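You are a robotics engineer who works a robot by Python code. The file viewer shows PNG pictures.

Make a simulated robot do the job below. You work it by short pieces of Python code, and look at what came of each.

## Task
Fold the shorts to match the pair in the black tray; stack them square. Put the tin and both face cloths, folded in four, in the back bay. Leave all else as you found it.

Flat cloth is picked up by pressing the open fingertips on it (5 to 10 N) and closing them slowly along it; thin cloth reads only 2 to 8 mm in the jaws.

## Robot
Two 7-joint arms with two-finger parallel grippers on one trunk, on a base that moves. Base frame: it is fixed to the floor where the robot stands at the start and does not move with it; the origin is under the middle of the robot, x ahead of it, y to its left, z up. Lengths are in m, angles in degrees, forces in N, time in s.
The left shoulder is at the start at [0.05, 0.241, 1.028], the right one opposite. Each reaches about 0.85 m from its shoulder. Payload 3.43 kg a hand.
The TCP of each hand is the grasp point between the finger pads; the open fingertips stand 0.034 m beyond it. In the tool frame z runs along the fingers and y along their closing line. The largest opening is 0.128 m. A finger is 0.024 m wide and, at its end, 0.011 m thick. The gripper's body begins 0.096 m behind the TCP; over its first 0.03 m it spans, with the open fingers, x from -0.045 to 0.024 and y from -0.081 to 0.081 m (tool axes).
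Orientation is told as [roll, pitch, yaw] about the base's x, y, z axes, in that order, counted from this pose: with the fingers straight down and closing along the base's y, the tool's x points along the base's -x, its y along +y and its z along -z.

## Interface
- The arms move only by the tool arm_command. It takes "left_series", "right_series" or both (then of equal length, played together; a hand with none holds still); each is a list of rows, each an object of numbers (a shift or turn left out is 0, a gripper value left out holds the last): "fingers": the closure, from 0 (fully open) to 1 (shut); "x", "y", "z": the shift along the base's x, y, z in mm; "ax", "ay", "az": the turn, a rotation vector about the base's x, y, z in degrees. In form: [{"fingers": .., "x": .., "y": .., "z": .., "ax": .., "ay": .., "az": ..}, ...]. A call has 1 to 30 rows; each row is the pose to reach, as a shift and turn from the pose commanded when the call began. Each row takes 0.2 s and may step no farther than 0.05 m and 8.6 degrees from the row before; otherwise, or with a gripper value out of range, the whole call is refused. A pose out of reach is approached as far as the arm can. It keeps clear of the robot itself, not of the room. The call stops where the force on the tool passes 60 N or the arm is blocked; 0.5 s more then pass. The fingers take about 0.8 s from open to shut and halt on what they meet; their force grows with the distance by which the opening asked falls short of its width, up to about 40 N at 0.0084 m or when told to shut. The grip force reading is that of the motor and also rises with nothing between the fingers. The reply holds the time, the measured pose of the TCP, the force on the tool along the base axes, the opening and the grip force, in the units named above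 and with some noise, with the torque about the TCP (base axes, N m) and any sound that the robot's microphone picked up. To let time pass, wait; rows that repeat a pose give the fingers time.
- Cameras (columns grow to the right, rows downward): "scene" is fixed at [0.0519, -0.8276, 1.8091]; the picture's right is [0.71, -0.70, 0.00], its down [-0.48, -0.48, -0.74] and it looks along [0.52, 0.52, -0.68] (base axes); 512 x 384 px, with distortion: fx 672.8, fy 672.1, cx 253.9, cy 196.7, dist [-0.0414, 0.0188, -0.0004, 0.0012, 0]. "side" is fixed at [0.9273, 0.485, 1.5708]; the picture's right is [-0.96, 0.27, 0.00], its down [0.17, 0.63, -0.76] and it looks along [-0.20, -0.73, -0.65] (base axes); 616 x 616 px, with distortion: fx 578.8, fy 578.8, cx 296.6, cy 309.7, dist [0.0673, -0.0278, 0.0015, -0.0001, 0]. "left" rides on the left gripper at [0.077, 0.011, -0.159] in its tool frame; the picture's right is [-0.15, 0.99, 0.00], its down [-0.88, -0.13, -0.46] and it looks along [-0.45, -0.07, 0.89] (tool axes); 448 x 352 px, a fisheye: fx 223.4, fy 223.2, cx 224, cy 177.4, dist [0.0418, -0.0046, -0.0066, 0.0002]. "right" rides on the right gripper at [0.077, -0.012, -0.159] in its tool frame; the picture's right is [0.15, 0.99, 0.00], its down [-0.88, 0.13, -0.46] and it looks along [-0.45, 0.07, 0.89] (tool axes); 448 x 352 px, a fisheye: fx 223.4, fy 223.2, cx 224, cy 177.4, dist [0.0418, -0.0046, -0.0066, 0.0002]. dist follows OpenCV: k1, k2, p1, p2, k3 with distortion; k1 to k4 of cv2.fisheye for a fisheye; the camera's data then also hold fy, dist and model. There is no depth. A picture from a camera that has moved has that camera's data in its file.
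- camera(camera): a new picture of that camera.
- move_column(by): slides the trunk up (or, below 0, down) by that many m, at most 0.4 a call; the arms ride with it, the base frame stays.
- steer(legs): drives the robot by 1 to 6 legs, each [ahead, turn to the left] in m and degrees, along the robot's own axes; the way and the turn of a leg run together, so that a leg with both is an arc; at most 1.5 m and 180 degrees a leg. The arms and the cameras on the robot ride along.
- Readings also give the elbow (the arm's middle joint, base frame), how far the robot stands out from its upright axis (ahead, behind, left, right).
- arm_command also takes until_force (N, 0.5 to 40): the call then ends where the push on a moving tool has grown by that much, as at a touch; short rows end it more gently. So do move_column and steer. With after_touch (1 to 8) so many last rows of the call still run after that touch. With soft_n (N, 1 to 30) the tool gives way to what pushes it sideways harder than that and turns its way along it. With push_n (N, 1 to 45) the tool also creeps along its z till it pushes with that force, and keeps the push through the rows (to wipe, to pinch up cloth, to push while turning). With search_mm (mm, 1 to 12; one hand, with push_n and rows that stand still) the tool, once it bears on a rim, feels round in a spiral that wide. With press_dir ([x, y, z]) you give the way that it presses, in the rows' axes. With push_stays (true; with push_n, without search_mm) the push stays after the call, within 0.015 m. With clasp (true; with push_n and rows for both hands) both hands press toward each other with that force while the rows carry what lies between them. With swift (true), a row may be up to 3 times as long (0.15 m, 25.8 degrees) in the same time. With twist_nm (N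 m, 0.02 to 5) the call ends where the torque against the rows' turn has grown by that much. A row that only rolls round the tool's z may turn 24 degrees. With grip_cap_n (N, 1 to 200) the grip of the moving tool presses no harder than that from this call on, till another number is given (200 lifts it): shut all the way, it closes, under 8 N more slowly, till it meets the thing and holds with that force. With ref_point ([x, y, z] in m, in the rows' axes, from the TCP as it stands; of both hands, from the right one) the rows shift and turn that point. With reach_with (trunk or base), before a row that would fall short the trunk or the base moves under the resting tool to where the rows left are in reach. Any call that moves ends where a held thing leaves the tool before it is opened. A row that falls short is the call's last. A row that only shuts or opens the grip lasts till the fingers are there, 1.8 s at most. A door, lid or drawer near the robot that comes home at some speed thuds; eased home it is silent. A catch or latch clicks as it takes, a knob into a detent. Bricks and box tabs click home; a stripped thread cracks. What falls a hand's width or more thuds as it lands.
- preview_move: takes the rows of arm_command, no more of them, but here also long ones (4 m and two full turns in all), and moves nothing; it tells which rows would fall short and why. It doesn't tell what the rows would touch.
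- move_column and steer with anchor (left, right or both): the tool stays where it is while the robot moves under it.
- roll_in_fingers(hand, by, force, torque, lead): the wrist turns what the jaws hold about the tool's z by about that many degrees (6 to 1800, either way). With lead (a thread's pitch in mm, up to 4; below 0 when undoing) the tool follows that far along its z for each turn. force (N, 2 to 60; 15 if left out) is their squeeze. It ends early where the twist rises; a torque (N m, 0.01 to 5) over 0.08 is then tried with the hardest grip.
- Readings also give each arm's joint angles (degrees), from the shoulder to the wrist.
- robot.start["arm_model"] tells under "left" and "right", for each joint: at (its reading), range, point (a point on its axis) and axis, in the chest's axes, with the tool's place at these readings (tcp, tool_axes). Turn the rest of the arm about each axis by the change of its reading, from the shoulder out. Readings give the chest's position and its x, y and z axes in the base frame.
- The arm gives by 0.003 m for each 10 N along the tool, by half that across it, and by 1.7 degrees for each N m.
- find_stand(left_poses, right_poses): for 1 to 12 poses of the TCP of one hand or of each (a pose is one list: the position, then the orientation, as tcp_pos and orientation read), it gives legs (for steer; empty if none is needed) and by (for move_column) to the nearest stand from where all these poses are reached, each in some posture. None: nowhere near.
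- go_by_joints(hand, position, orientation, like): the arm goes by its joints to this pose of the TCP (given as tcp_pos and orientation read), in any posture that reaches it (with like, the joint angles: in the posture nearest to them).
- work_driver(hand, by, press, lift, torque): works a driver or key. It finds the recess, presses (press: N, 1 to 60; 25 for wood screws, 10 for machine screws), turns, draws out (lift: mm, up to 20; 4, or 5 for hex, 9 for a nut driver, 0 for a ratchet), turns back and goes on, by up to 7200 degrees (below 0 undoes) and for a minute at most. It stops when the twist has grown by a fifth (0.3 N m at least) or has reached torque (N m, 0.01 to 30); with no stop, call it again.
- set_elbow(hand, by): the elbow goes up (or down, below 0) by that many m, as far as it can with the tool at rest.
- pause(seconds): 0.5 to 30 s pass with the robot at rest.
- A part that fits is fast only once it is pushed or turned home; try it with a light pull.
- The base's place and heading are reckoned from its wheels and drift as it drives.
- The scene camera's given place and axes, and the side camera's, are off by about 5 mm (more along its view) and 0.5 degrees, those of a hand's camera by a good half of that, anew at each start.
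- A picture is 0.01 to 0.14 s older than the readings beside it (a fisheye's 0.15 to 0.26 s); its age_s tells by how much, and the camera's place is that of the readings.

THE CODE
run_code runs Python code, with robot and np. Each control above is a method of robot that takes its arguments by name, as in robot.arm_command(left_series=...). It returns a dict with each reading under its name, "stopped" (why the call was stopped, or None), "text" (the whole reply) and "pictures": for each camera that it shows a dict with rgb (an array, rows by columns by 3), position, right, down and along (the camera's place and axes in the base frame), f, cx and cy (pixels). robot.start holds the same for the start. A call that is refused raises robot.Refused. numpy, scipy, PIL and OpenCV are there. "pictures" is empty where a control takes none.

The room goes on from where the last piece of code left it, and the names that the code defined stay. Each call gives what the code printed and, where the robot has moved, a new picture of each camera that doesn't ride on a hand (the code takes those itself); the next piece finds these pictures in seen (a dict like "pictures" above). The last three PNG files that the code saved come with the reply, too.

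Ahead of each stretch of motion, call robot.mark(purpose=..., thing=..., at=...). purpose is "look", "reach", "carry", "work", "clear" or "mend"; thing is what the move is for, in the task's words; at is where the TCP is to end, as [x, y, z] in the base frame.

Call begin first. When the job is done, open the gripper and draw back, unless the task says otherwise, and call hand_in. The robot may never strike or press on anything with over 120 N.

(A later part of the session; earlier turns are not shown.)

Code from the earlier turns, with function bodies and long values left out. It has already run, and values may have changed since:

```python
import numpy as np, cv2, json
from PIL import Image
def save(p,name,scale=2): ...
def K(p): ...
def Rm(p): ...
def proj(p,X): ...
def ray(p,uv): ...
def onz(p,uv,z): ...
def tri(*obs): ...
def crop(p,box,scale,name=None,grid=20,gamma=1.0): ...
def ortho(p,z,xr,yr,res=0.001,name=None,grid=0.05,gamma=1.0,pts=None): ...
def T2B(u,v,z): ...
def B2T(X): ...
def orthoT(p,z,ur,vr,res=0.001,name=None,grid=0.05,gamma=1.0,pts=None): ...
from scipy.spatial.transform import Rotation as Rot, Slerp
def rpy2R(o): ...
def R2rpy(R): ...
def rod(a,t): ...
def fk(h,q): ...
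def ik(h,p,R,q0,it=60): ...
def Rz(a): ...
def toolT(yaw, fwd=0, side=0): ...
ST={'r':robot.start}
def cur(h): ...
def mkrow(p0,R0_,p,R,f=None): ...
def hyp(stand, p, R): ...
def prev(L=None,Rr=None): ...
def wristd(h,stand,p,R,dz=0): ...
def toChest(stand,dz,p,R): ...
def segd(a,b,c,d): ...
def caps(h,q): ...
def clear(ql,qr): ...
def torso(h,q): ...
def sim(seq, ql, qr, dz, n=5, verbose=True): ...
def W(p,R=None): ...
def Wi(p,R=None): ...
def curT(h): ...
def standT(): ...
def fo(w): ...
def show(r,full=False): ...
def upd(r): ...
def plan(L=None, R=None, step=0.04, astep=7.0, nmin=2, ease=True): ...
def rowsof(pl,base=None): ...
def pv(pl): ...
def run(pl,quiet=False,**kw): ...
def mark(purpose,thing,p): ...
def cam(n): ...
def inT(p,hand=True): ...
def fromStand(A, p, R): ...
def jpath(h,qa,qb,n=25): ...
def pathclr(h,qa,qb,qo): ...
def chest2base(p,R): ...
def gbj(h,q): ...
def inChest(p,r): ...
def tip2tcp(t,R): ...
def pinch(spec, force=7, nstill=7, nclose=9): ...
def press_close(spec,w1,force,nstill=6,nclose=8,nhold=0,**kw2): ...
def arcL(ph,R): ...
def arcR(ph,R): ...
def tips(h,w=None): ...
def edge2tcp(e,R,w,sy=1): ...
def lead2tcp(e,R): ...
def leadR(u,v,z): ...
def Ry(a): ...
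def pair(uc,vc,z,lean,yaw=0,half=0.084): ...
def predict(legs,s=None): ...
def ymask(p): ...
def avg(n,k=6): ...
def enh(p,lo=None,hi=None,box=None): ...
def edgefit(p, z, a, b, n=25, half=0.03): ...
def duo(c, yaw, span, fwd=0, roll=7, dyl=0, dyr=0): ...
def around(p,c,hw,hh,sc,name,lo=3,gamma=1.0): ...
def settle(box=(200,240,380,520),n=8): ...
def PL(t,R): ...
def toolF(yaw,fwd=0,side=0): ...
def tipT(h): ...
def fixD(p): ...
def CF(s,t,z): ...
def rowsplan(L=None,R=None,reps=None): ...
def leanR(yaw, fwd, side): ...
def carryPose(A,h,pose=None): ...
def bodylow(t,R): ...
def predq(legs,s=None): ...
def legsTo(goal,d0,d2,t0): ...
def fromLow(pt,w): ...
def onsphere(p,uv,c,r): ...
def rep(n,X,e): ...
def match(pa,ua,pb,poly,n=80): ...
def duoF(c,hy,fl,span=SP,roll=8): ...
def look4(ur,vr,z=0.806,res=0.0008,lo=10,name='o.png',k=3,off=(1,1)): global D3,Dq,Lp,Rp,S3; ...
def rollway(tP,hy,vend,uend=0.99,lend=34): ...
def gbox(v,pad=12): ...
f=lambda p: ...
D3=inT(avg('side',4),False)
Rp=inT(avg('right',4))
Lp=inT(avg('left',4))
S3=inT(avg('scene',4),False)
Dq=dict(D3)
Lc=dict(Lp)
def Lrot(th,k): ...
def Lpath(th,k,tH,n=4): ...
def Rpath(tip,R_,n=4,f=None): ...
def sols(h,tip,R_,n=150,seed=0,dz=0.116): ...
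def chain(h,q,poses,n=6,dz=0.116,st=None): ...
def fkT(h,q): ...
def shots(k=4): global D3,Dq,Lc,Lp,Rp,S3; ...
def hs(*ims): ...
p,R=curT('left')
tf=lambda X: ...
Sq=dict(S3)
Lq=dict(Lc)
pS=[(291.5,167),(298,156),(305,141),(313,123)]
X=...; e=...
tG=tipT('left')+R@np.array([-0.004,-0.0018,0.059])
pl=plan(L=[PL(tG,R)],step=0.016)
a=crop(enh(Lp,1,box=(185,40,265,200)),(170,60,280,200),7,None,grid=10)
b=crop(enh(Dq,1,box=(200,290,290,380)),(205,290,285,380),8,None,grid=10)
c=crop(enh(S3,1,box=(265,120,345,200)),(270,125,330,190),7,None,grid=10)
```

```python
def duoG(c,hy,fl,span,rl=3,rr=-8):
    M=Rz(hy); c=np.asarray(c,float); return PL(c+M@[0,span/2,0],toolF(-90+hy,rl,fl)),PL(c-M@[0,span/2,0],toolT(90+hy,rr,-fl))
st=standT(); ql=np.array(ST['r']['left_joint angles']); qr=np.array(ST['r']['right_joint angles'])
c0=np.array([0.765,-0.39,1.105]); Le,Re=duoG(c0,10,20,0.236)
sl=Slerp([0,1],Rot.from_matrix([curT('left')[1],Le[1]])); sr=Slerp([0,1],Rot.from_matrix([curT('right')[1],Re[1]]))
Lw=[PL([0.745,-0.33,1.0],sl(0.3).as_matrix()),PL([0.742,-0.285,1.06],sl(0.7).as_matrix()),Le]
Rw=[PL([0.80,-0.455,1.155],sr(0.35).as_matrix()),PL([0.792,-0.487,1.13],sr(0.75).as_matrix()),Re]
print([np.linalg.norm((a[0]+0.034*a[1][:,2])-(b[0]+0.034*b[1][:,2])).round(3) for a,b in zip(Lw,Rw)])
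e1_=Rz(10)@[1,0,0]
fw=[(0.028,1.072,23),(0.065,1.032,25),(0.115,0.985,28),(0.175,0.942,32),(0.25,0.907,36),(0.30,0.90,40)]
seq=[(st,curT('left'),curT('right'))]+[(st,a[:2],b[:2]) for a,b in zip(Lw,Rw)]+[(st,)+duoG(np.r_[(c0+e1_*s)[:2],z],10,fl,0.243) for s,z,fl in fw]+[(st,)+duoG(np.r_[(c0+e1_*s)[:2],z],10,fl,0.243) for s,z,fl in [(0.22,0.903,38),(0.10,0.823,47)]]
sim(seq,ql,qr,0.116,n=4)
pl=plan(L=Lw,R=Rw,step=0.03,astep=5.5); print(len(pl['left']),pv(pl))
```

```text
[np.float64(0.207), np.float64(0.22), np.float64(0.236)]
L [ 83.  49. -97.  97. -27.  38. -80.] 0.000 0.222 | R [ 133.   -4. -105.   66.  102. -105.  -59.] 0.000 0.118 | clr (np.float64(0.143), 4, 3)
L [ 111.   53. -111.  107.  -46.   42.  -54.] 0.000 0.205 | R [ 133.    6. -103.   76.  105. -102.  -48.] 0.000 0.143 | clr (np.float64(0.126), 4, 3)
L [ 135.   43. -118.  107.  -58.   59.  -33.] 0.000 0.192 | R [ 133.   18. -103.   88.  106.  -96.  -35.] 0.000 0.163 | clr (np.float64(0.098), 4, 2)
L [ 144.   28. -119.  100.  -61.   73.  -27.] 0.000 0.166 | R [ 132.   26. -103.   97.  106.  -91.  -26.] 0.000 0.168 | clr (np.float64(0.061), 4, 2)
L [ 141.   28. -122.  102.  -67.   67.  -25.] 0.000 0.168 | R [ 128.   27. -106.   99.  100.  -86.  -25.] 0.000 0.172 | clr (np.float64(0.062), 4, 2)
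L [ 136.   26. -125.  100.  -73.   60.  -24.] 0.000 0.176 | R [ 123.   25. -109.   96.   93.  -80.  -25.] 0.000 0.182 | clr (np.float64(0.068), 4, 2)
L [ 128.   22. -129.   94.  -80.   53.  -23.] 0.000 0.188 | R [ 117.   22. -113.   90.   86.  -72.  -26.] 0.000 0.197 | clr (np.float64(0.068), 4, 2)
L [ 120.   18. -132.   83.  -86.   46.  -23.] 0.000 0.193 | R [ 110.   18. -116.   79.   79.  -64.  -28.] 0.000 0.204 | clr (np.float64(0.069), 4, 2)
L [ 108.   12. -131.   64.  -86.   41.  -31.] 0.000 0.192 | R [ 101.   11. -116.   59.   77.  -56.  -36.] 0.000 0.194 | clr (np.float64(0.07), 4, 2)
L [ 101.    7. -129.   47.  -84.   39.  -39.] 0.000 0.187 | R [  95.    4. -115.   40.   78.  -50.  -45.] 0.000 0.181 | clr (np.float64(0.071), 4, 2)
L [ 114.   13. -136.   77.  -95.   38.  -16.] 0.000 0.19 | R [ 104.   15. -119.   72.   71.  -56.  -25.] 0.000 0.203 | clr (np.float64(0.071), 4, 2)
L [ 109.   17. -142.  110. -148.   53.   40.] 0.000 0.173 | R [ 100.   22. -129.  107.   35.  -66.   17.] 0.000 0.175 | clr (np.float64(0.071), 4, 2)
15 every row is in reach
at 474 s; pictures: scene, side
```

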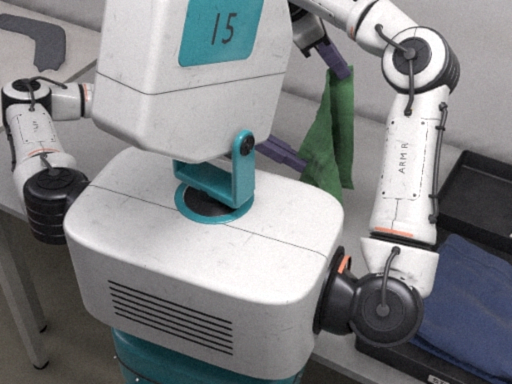

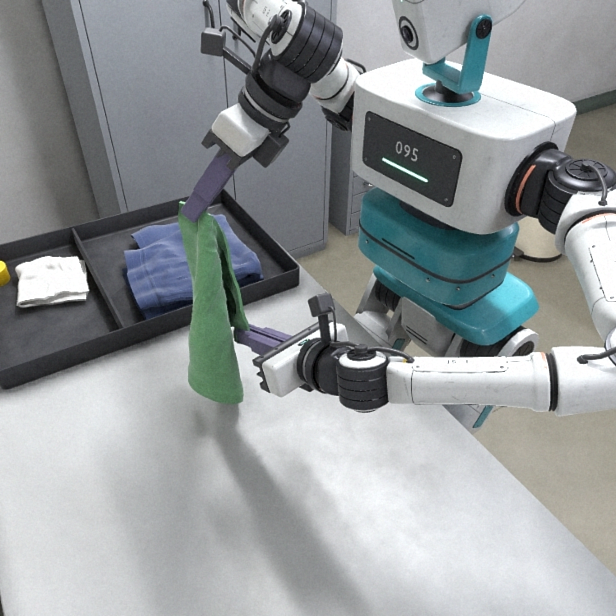

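```python
Le,Re=duoG(c0,10,20,0.236,5,-7); Lw[-1]=Le; Rw[-1]=Re
mark('work','green face cloth',Le[0])
r=run(plan(L=Lw,R=Rw,step=0.03,astep=5.5)); settle((130,200,330,480),14); shots()
a=around(Dq,[0.77,-0.39,0.97],90,125,4,None,lo=1); b=around(S3,[0.77,-0.39,1.02],80,95,5,None,lo=1); Image.fromarray(hs(a,b)).save('a.png')
Image.fromarray(np.hstack([Lp['rgb'],Rp['rgb']])).resize((1792,704),Image.LANCZOS).save('h.png')
```

```text
left tcpT [ 0.7331 -0.2732  1.137 ] dir [ 0.35 -0.02 -0.94] cl [-0.92 -0.2  -0.34] F [2.6, -0.4, -1.2] w 0.0027 g 40.1 q [143.3, 30.1, -117.3, 101.4, -61.3, 72.9, -26.4]
right tcpT [ 0.7732 -0.5043  1.1362] dir [ 0.36 -0.05 -0.93] cl [-0.92 -0.21 -0.34] F [-0.1, -0.3, 0.0] w 0.0027 g 39.4 q [131.5, 27.1, -102.6, 97.8, 106.2, -90.8, -25.6]
t 477.8 stand (np.float64(0.2812), np.float64(-0.4583), np.float64(8.8)) chest [0.4002, -0.3742, 1.1442]
  | left joints allow a turn about the tool's z of: [150.0, -210.0]
  | right joints allow a turn about the tool's z of: [220.0, -150.0]
128.0 117.0 144.6 96.8 133.5 98.5 80.4 136.3 101.1 106.2 21.3 95.1 76.7 19.4
at 482 s; pictures: scene, side, a.png, h.png
```

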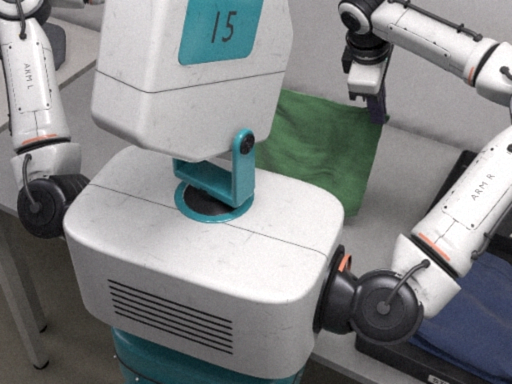

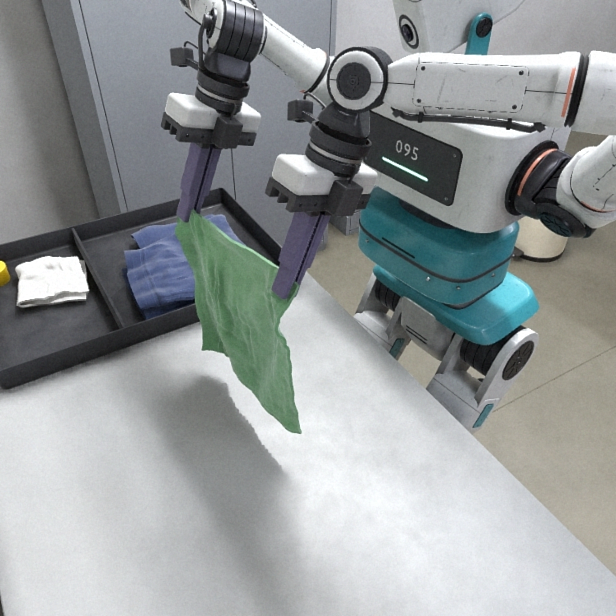

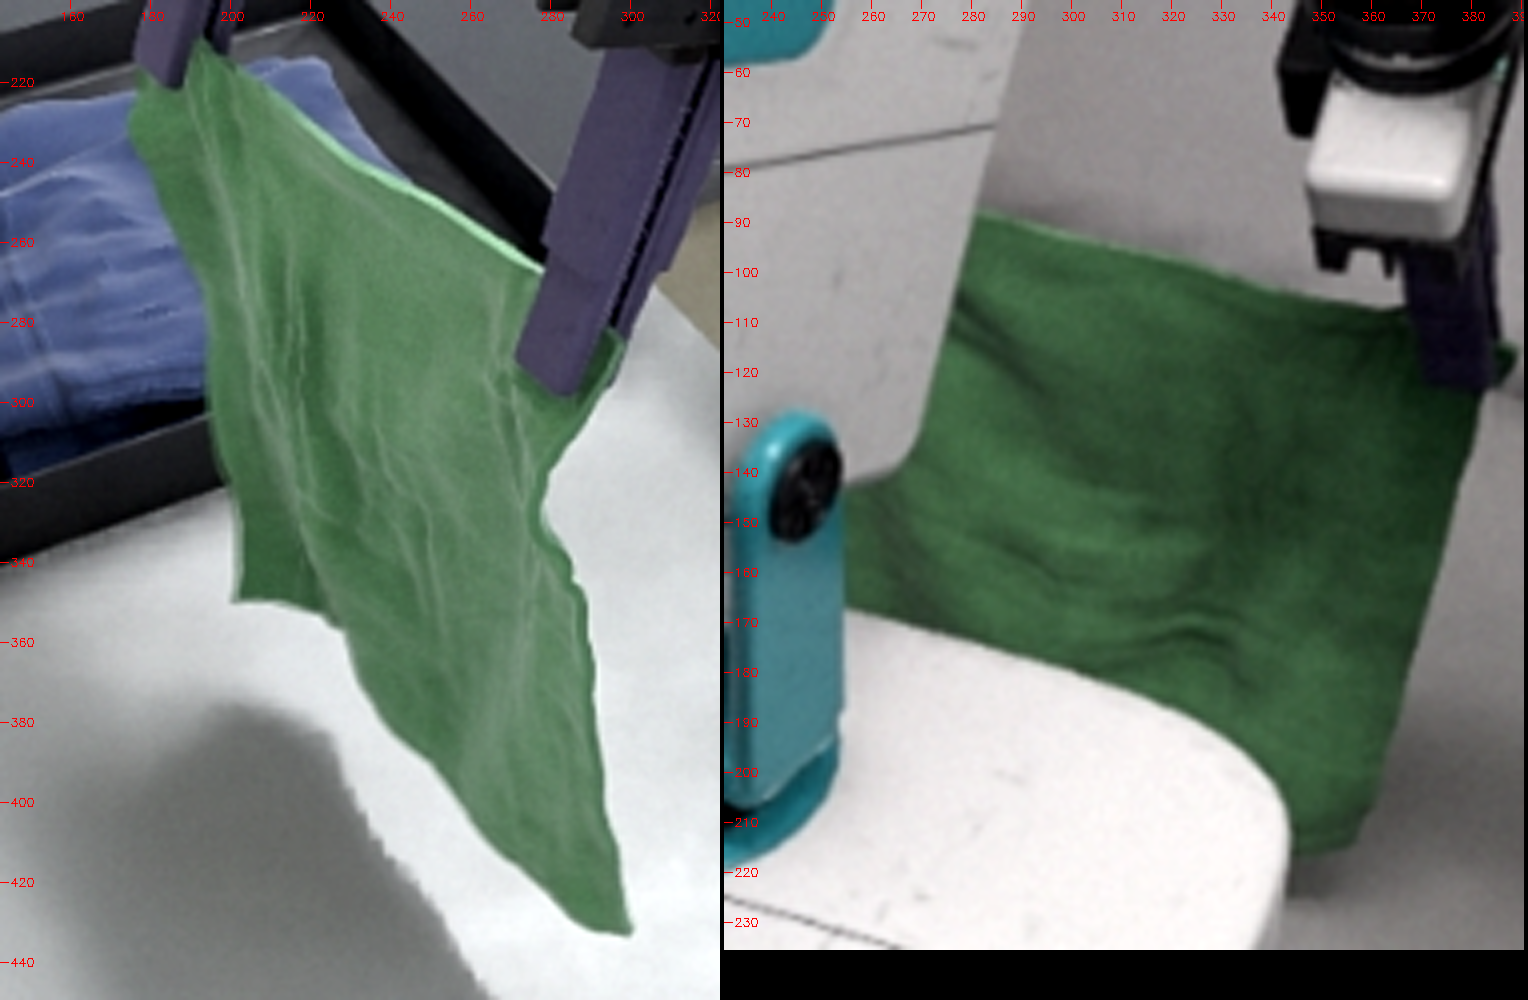

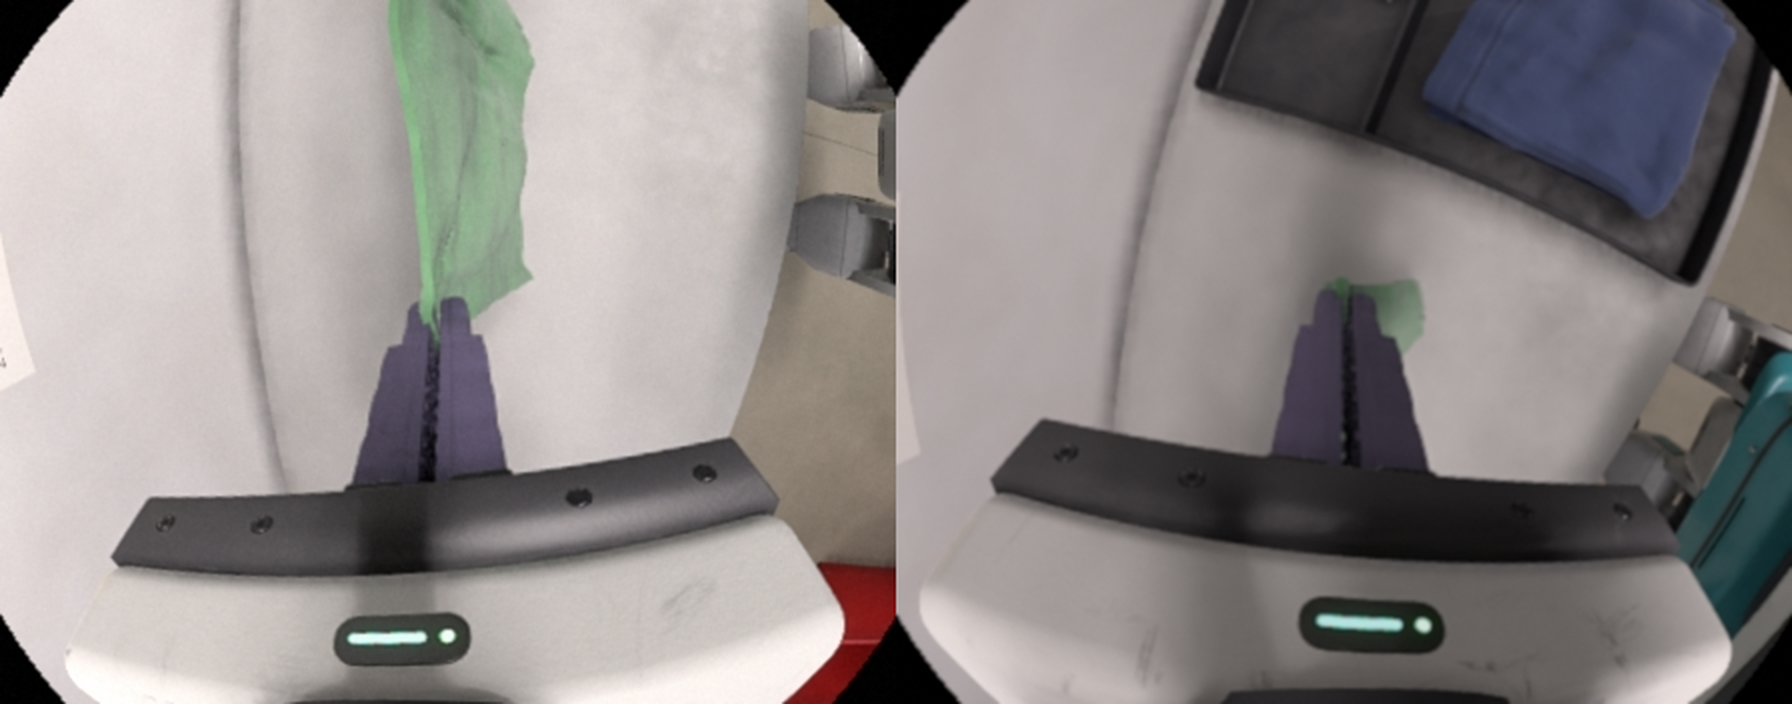

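```python
settle((130,200,330,480),14); shots()
a=crop(enh(Dq,1,box=(170,300,320,450)),(180,310,320,450),6,None,grid=10); b=crop(enh(Lp,1,box=(185,0,285,170)),(185,0,285,175),5,None,grid=10); c=crop(enh(Rp,1,box=(195,120,285,200)),(195,120,285,200),5,None,grid=10)
Image.fromarray(hs(a,b,c)).save('a.png')
print(tri((Dq,(300,433)),(Lc,(266,139))),tri((Dq,(202,350)),(S3,(357,214))),tipT('left'),tipT('right'))
```

```text
3.6 
(array([ 0.73988492, -0.23770617,  0.85487279]), [0.001, 0.001]) (array([ 0.79777433, -0.48776741,  0.85000103]), [0.0045, 0.0045]) [ 0.74504517 -0.27391772  1.10517203] [ 0.78526929 -0.50607689  1.1044685 ]
at 482 s; pictures: a.png
```

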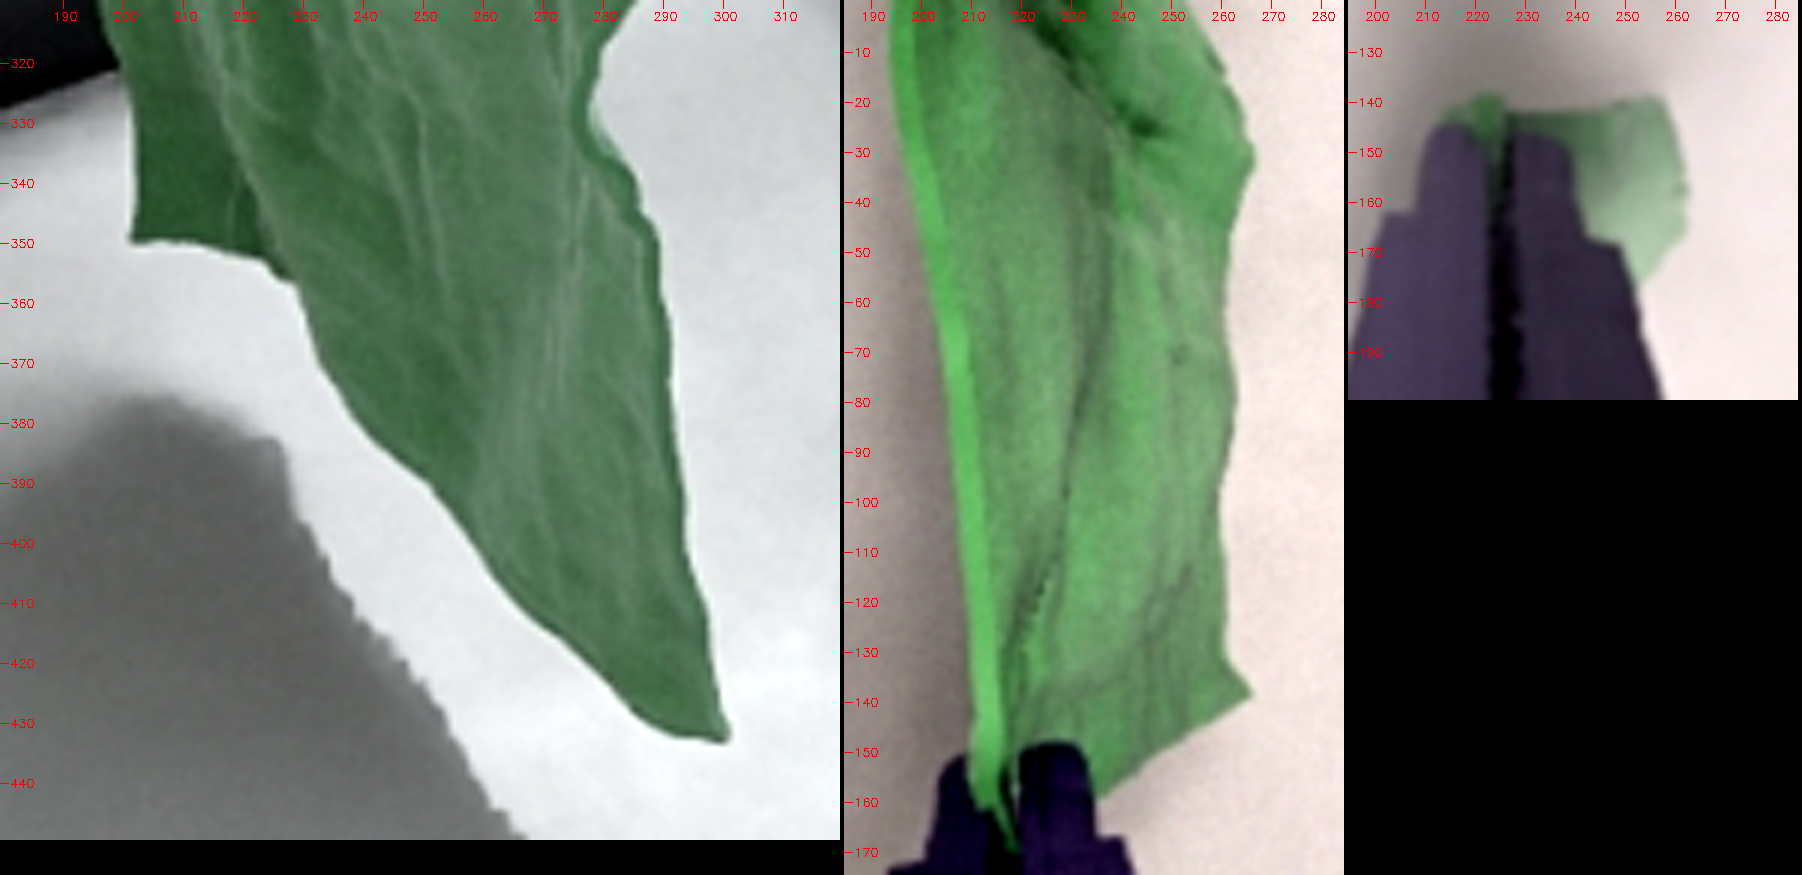

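```python
def duoH(c,hy,fl,span=0.24,dl=np.zeros(3)):
    L_,R_=duoG(c,hy,fl,span,5,-7); return (L_[0]+dl,L_[1]),(R_[0]-dl,R_[1])
wps=[duoH(np.r_[(c0+e1_*s)[:2],z],10,fl,0.239,dl=np.array([0,0,-0.004])*k-e1_*0.003*(1-k)) for (s,z,fl),k in zip(fw,[1,1,0.8,0.6,0.4,0.3])]
pl=plan(L=[w[0] for w in wps],R=[w[1] for w in wps],step=0.026); print(len(pl['left']),pv(pl))
mark('work','green face cloth',wps[-1][0][0])
r=run(pl)
look4((0.72,1.14),(-0.60,-0.12),z=0.806,res=0.0008,lo=2,off=(-1,1))
around(D3,[0.93,-0.36,0.83],125,110,4,'a.png',lo=1);
```

```text
18 every row is in reach
left tcpT [ 1.0145 -0.2227  0.9242] dir [ 0.64  0.05 -0.76] cl [-0.74 -0.19 -0.64] F [2.7, -1.0, -1.0] w 0.0027 g 40.2 q [98.9, 10.3, -121.7, 50.9, -92.6, 40.7, -36.0]
right tcpT [ 1.0604 -0.4558  0.9272] dir [ 0.65  0.02 -0.76] cl [-0.74 -0.21 -0.63] F [-0.3, 0.3, 0.6] w 0.0027 g 39.8 q [94.7, 3.9, -114.8, 40.8, 78.7, -50.5, -44.8]
t 485.7 stand (np.float64(0.2812), np.float64(-0.4583), np.float64(8.8)) chest [0.4002, -0.3743, 1.145]
  | left joints allow a turn about the tool's z of: [130.0, -210.0]
  | right joints allow a turn about the tool's z of: [220.0, -120.0]
at 486 s; pictures: scene, side, o.png, a.png
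```

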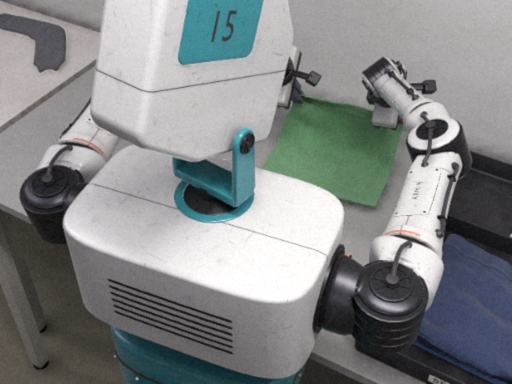

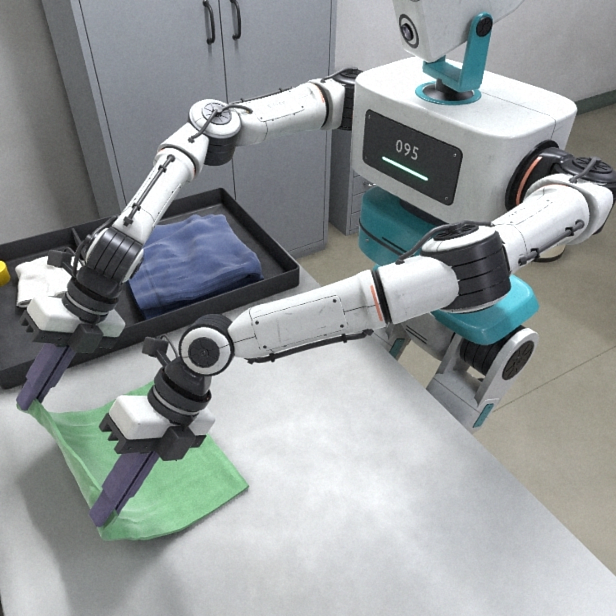

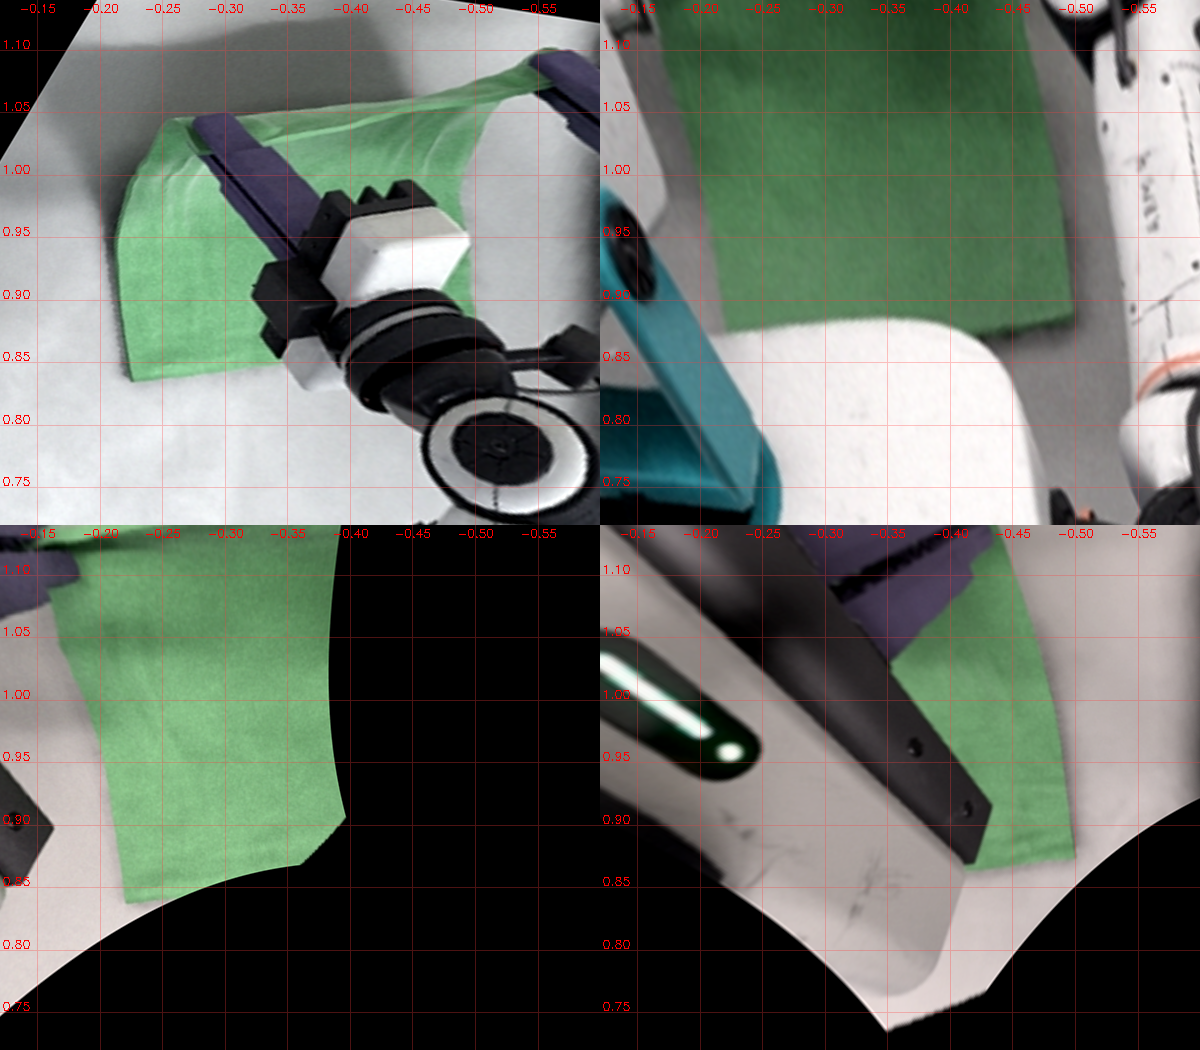

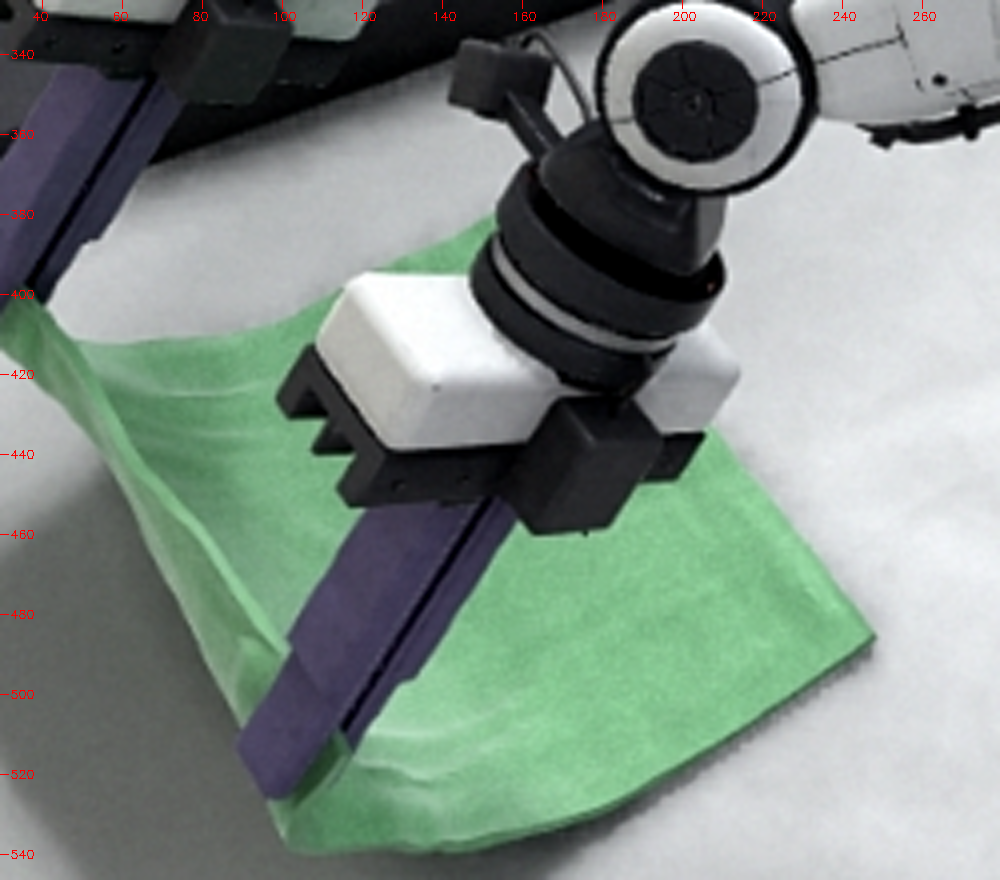

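```python
Lc=dict(Lp); Lc['cx']=Lp['cx']-3.5; Lc['cy']=Lp['cy']+4; Rc=dict(Rp); Rc['cx']=Rp['cx']-1; Rc['cy']=Rp['cy']+0.5
ims=[ortho(enh(Lc,2),0.806,(0.80,0.90),(-0.28,-0.18),0.00025,grid=0.01),ortho(enh(Dq,2),0.806,(0.80,0.90),(-0.28,-0.18),0.00025,grid=0.01),ortho(enh(Rc,2),0.806,(0.83,0.93),(-0.55,-0.45),0.00025,grid=0.01),ortho(enh(S3,2),0.806,(0.83,0.93),(-0.55,-0.45),0.00025,grid=0.01)]
Image.fromarray(hs(*ims)).save('a.png')
print(proj(Dq,tipT('left')),proj(Dq,tipT('right')))
```

```text
[[100.50942444 519.53480862]] [[ 24.00032306 406.0365138 ]]
at 486 s; pictures: a.png
```

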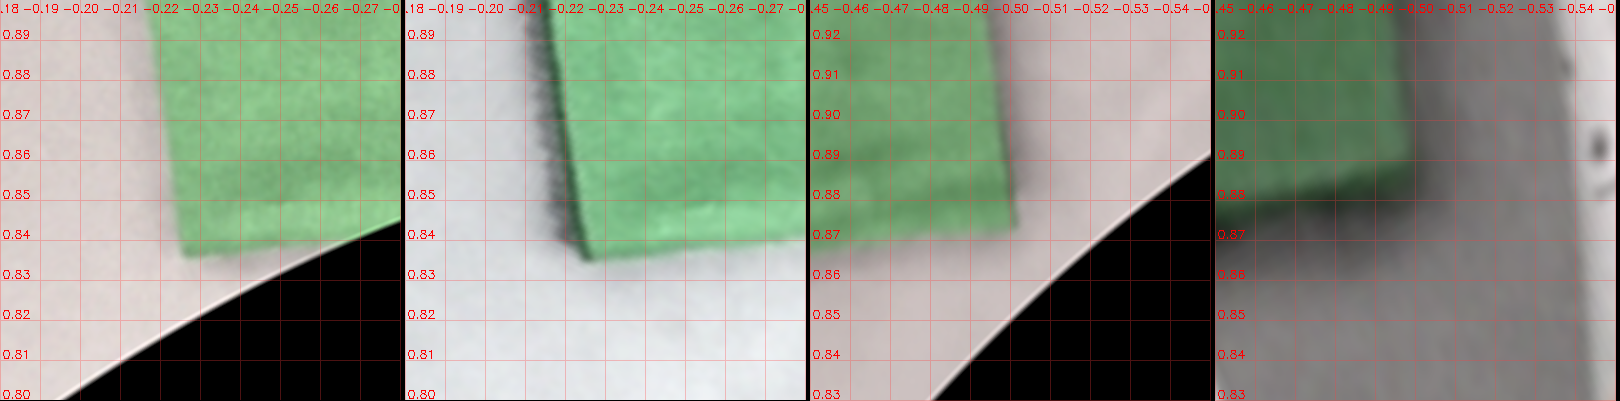

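```python
Cc=np.array([0.8355,-0.225,0]); Dd=np.array([0.873,-0.502,0]); e2=(Cc-Dd)/np.linalg.norm(Cc-Dd); e1=np.array([e2[1],-e2[0],0]); hy=np.degrees(np.arctan2(e1[1],e1[0])); print(hy,np.linalg.norm(Cc-Dd))
def duoC(s,z,fl,ds=0.003,f=None,out=0.0):
    return PL(CF(s+ds,0.0195-out,z),toolF(-90+hy,5,fl))+(f,),PL(CF(s-ds,0.2615+out,z),toolT(90+hy,-7,-fl))+(f,)
back=[duoC(0.14,0.903,38,0),duoC(0.085,0.886,41,0.001),duoC(0.046,0.852,45,0.002),duoC(0.018,0.823,47)]
pl=plan(L=[w[0] for w in back],R=[w[1] for w in back],step=0.02); print(len(pl['left']),pv(pl))
rel=[duoC(0.017,0.827,47,f=fo(0.018)),duoC(-0.028,0.833,47),duoC(-0.05,0.89,44)]
print(robot.preview_move(**rowsof({'left':[w[0][:2]+(1.0,) for w in back+rel],'right':[w[1][:2]+(1.0,) for w in back+rel]}))['text'])
mark('work','green face cloth',back[-1][0][0])
r=run(pl)
look4((0.76,1.08),(-0.56,-0.16),z=0.812,res=0.0007,lo=2,off=(-1,1))
around(D3,[0.92,-0.36,0.82],115,100,4.5,'a.png',lo=1);
```

```text
7.709776576713345 0.27952683234351583
14 every row is in reach
every row is in reach
left tcpT [ 0.8346 -0.2425  0.8464] dir [ 0.73  0.04 -0.68] cl [-0.67 -0.15 -0.73] F [3.3, -1.6, -1.0] w 0.0027 g 40.2 q [98.3, 30.5, -126.9, 107.5, -150.7, 54.0, 21.0]
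right tcpT [ 0.8613 -0.482   0.8461] dir [ 0.74  0.02 -0.68] cl [-0.66 -0.18 -0.73] F [0.8, 3.5, 1.6] w 0.0027 g 40.1 q [97.1, 20.7, -125.1, 105.3, 35.9, -68.7, 16.7]
t 489.1 stand (np.float64(0.2812), np.float64(-0.4583), np.float64(8.8)) chest [0.4003, -0.3742, 1.1453]
  | left joints allow a turn about the tool's z of: [210.0, -200.0]
  | right joints allow a turn about the tool's z of: [240.0, -210.0]
at 489 s; pictures: scene, side, o.png, a.png
```

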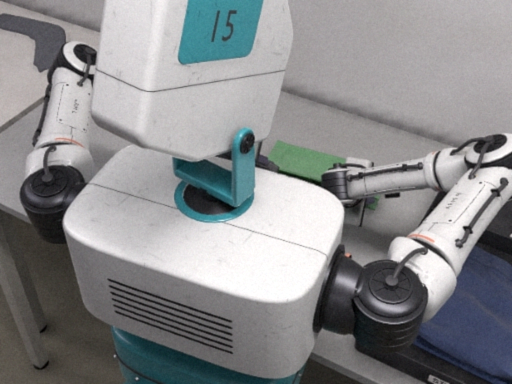

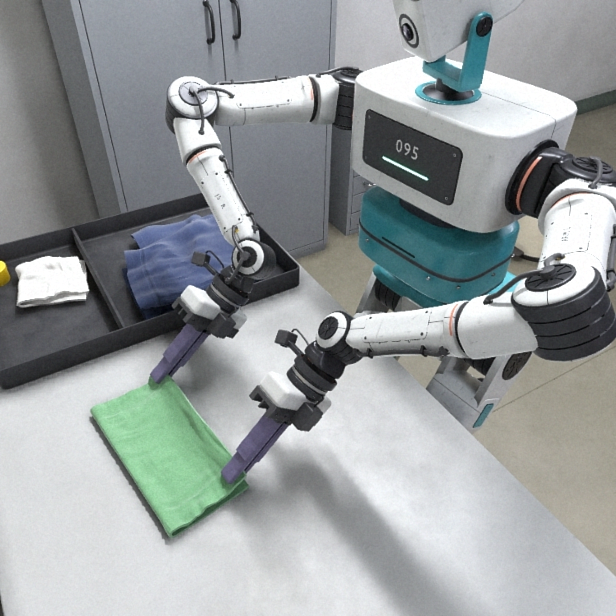

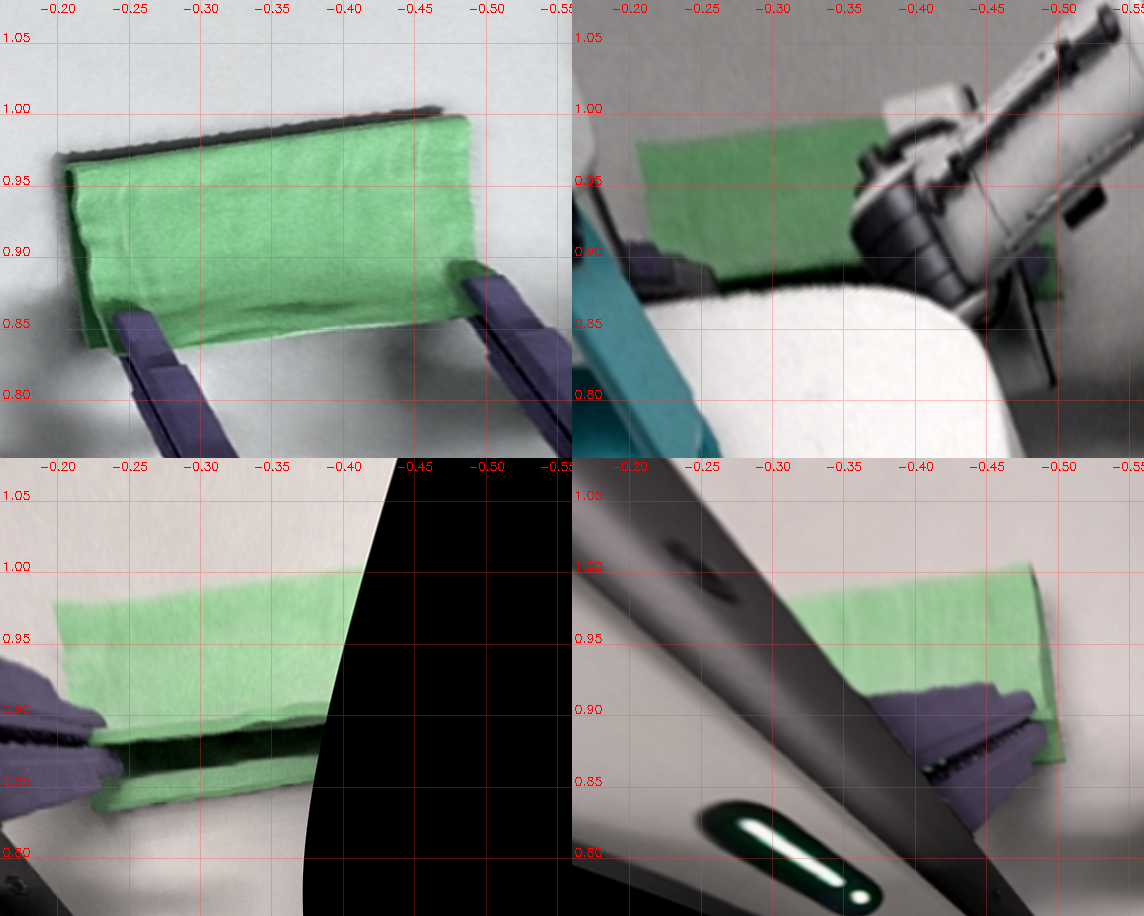

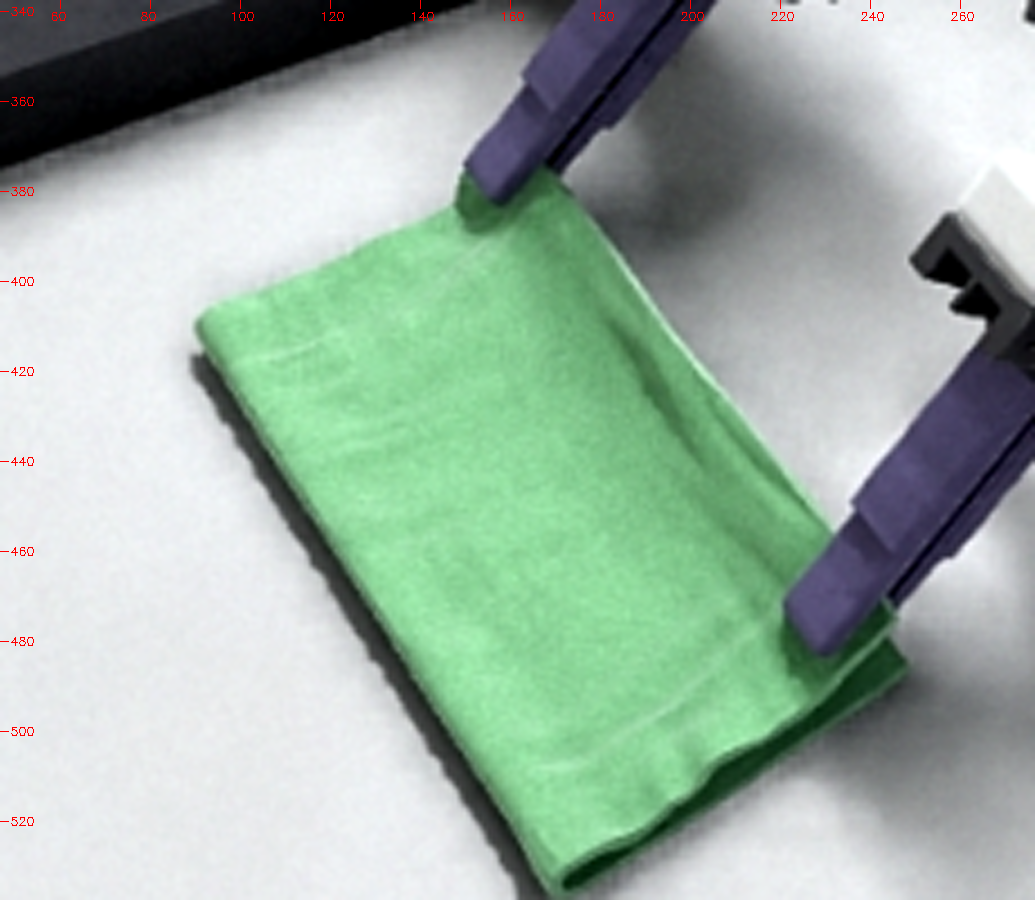

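```python
st=standT(); ql=np.array(ST['r']['left_joint angles']); qr=np.array(ST['r']['right_joint angles'])
rel=[duoC(0.018,0.825,47,f=fo(0.018)),duoC(0.016,0.828,47),duoC(-0.026,0.835,47)]
mark('clear','green face cloth',rel[-1][0][0])
pl=rowsplan(L=[w[0] for w in rel],R=[w[1] for w in rel],reps=[2,3,4])
r=run(pl,quiet=True)
mid=CF(0.068,0.1398,0); tP=mid+e1*0.016; RP=toolT(hy,26); print(mid,tP)
sr=Slerp([0,1],Rot.from_matrix([curT('right')[1],RP])); RLr=toolF(-71,14,32); sl=Slerp([0,1],Rot.from_matrix([curT('left')[1],RLr]))
Rw=[PL(tipT('right')+[-0.005,0.0,0.04],sr(0.1).as_matrix()),PL([0.875,-0.42,0.895],sr(0.6).as_matrix())+(fo(0.06),),PL(tP+[0,0,0.855],RP)+(fo(0.07),)]
Lw=[PL(tipT('left')+[-0.015,0.015,0.04],sl(0.15).as_matrix()),PL([0.75,-0.14,0.935],sl(0.65).as_matrix()),PL([0.72,-0.08,0.97],RLr)]
sim([(st,curT('left'),curT('right'))]+[(st,a[:2],b[:2]) for a,b in zip(Lw,Rw)],np.array(ST['r']['left_joint angles']),np.array(ST['r']['right_joint angles']),0.116,n=4)
pl=plan(L=Lw,R=Rw); print(len(pl['left']),pv(pl))
look4((0.76,1.08),(-0.56,-0.16),z=0.812,res=0.0007,lo=2,off=(-1,1))
around(D3,[0.92,-0.36,0.82],115,100,4.5,'a.png',lo=1);
```

```text
[ 0.92164021 -0.35441369  0.        ] [ 0.93749558 -0.35226721  0.        ]
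L [ 100.   33. -127.  118. -153.   61.   25.] 0.000 0.155 | R [  99.   22. -125.  115.   35.  -75.   21.] 0.000 0.142 | clr (np.float64(0.08), 4, 2)
L [ 107.   38. -126.  123. -145.   60.   21.] 0.000 0.152 | R [ 103.   24. -119.  117.   43.  -78.   24.] 0.000 0.143 | clr (np.float64(0.083), 4, 2)
L [ 126.   62. -132.  130. -121.   54.   -2.] 0.000 0.178 | R [  96.   15. -101.   91.   61.  -81.   47.] 0.000 0.19 | clr (np.float64(0.094), 4, 1)
L [ 138.   76. -132.  127. -101.   60.  -23.] 0.000 0.218 | R [ 86.   1. -93.  56.  66. -72.  61.] 0.000 0.174 | clr (np.float64(0.149), 4, 1)
17 every row is in reach
at 491 s; pictures: scene, side, o.png, a.png
```

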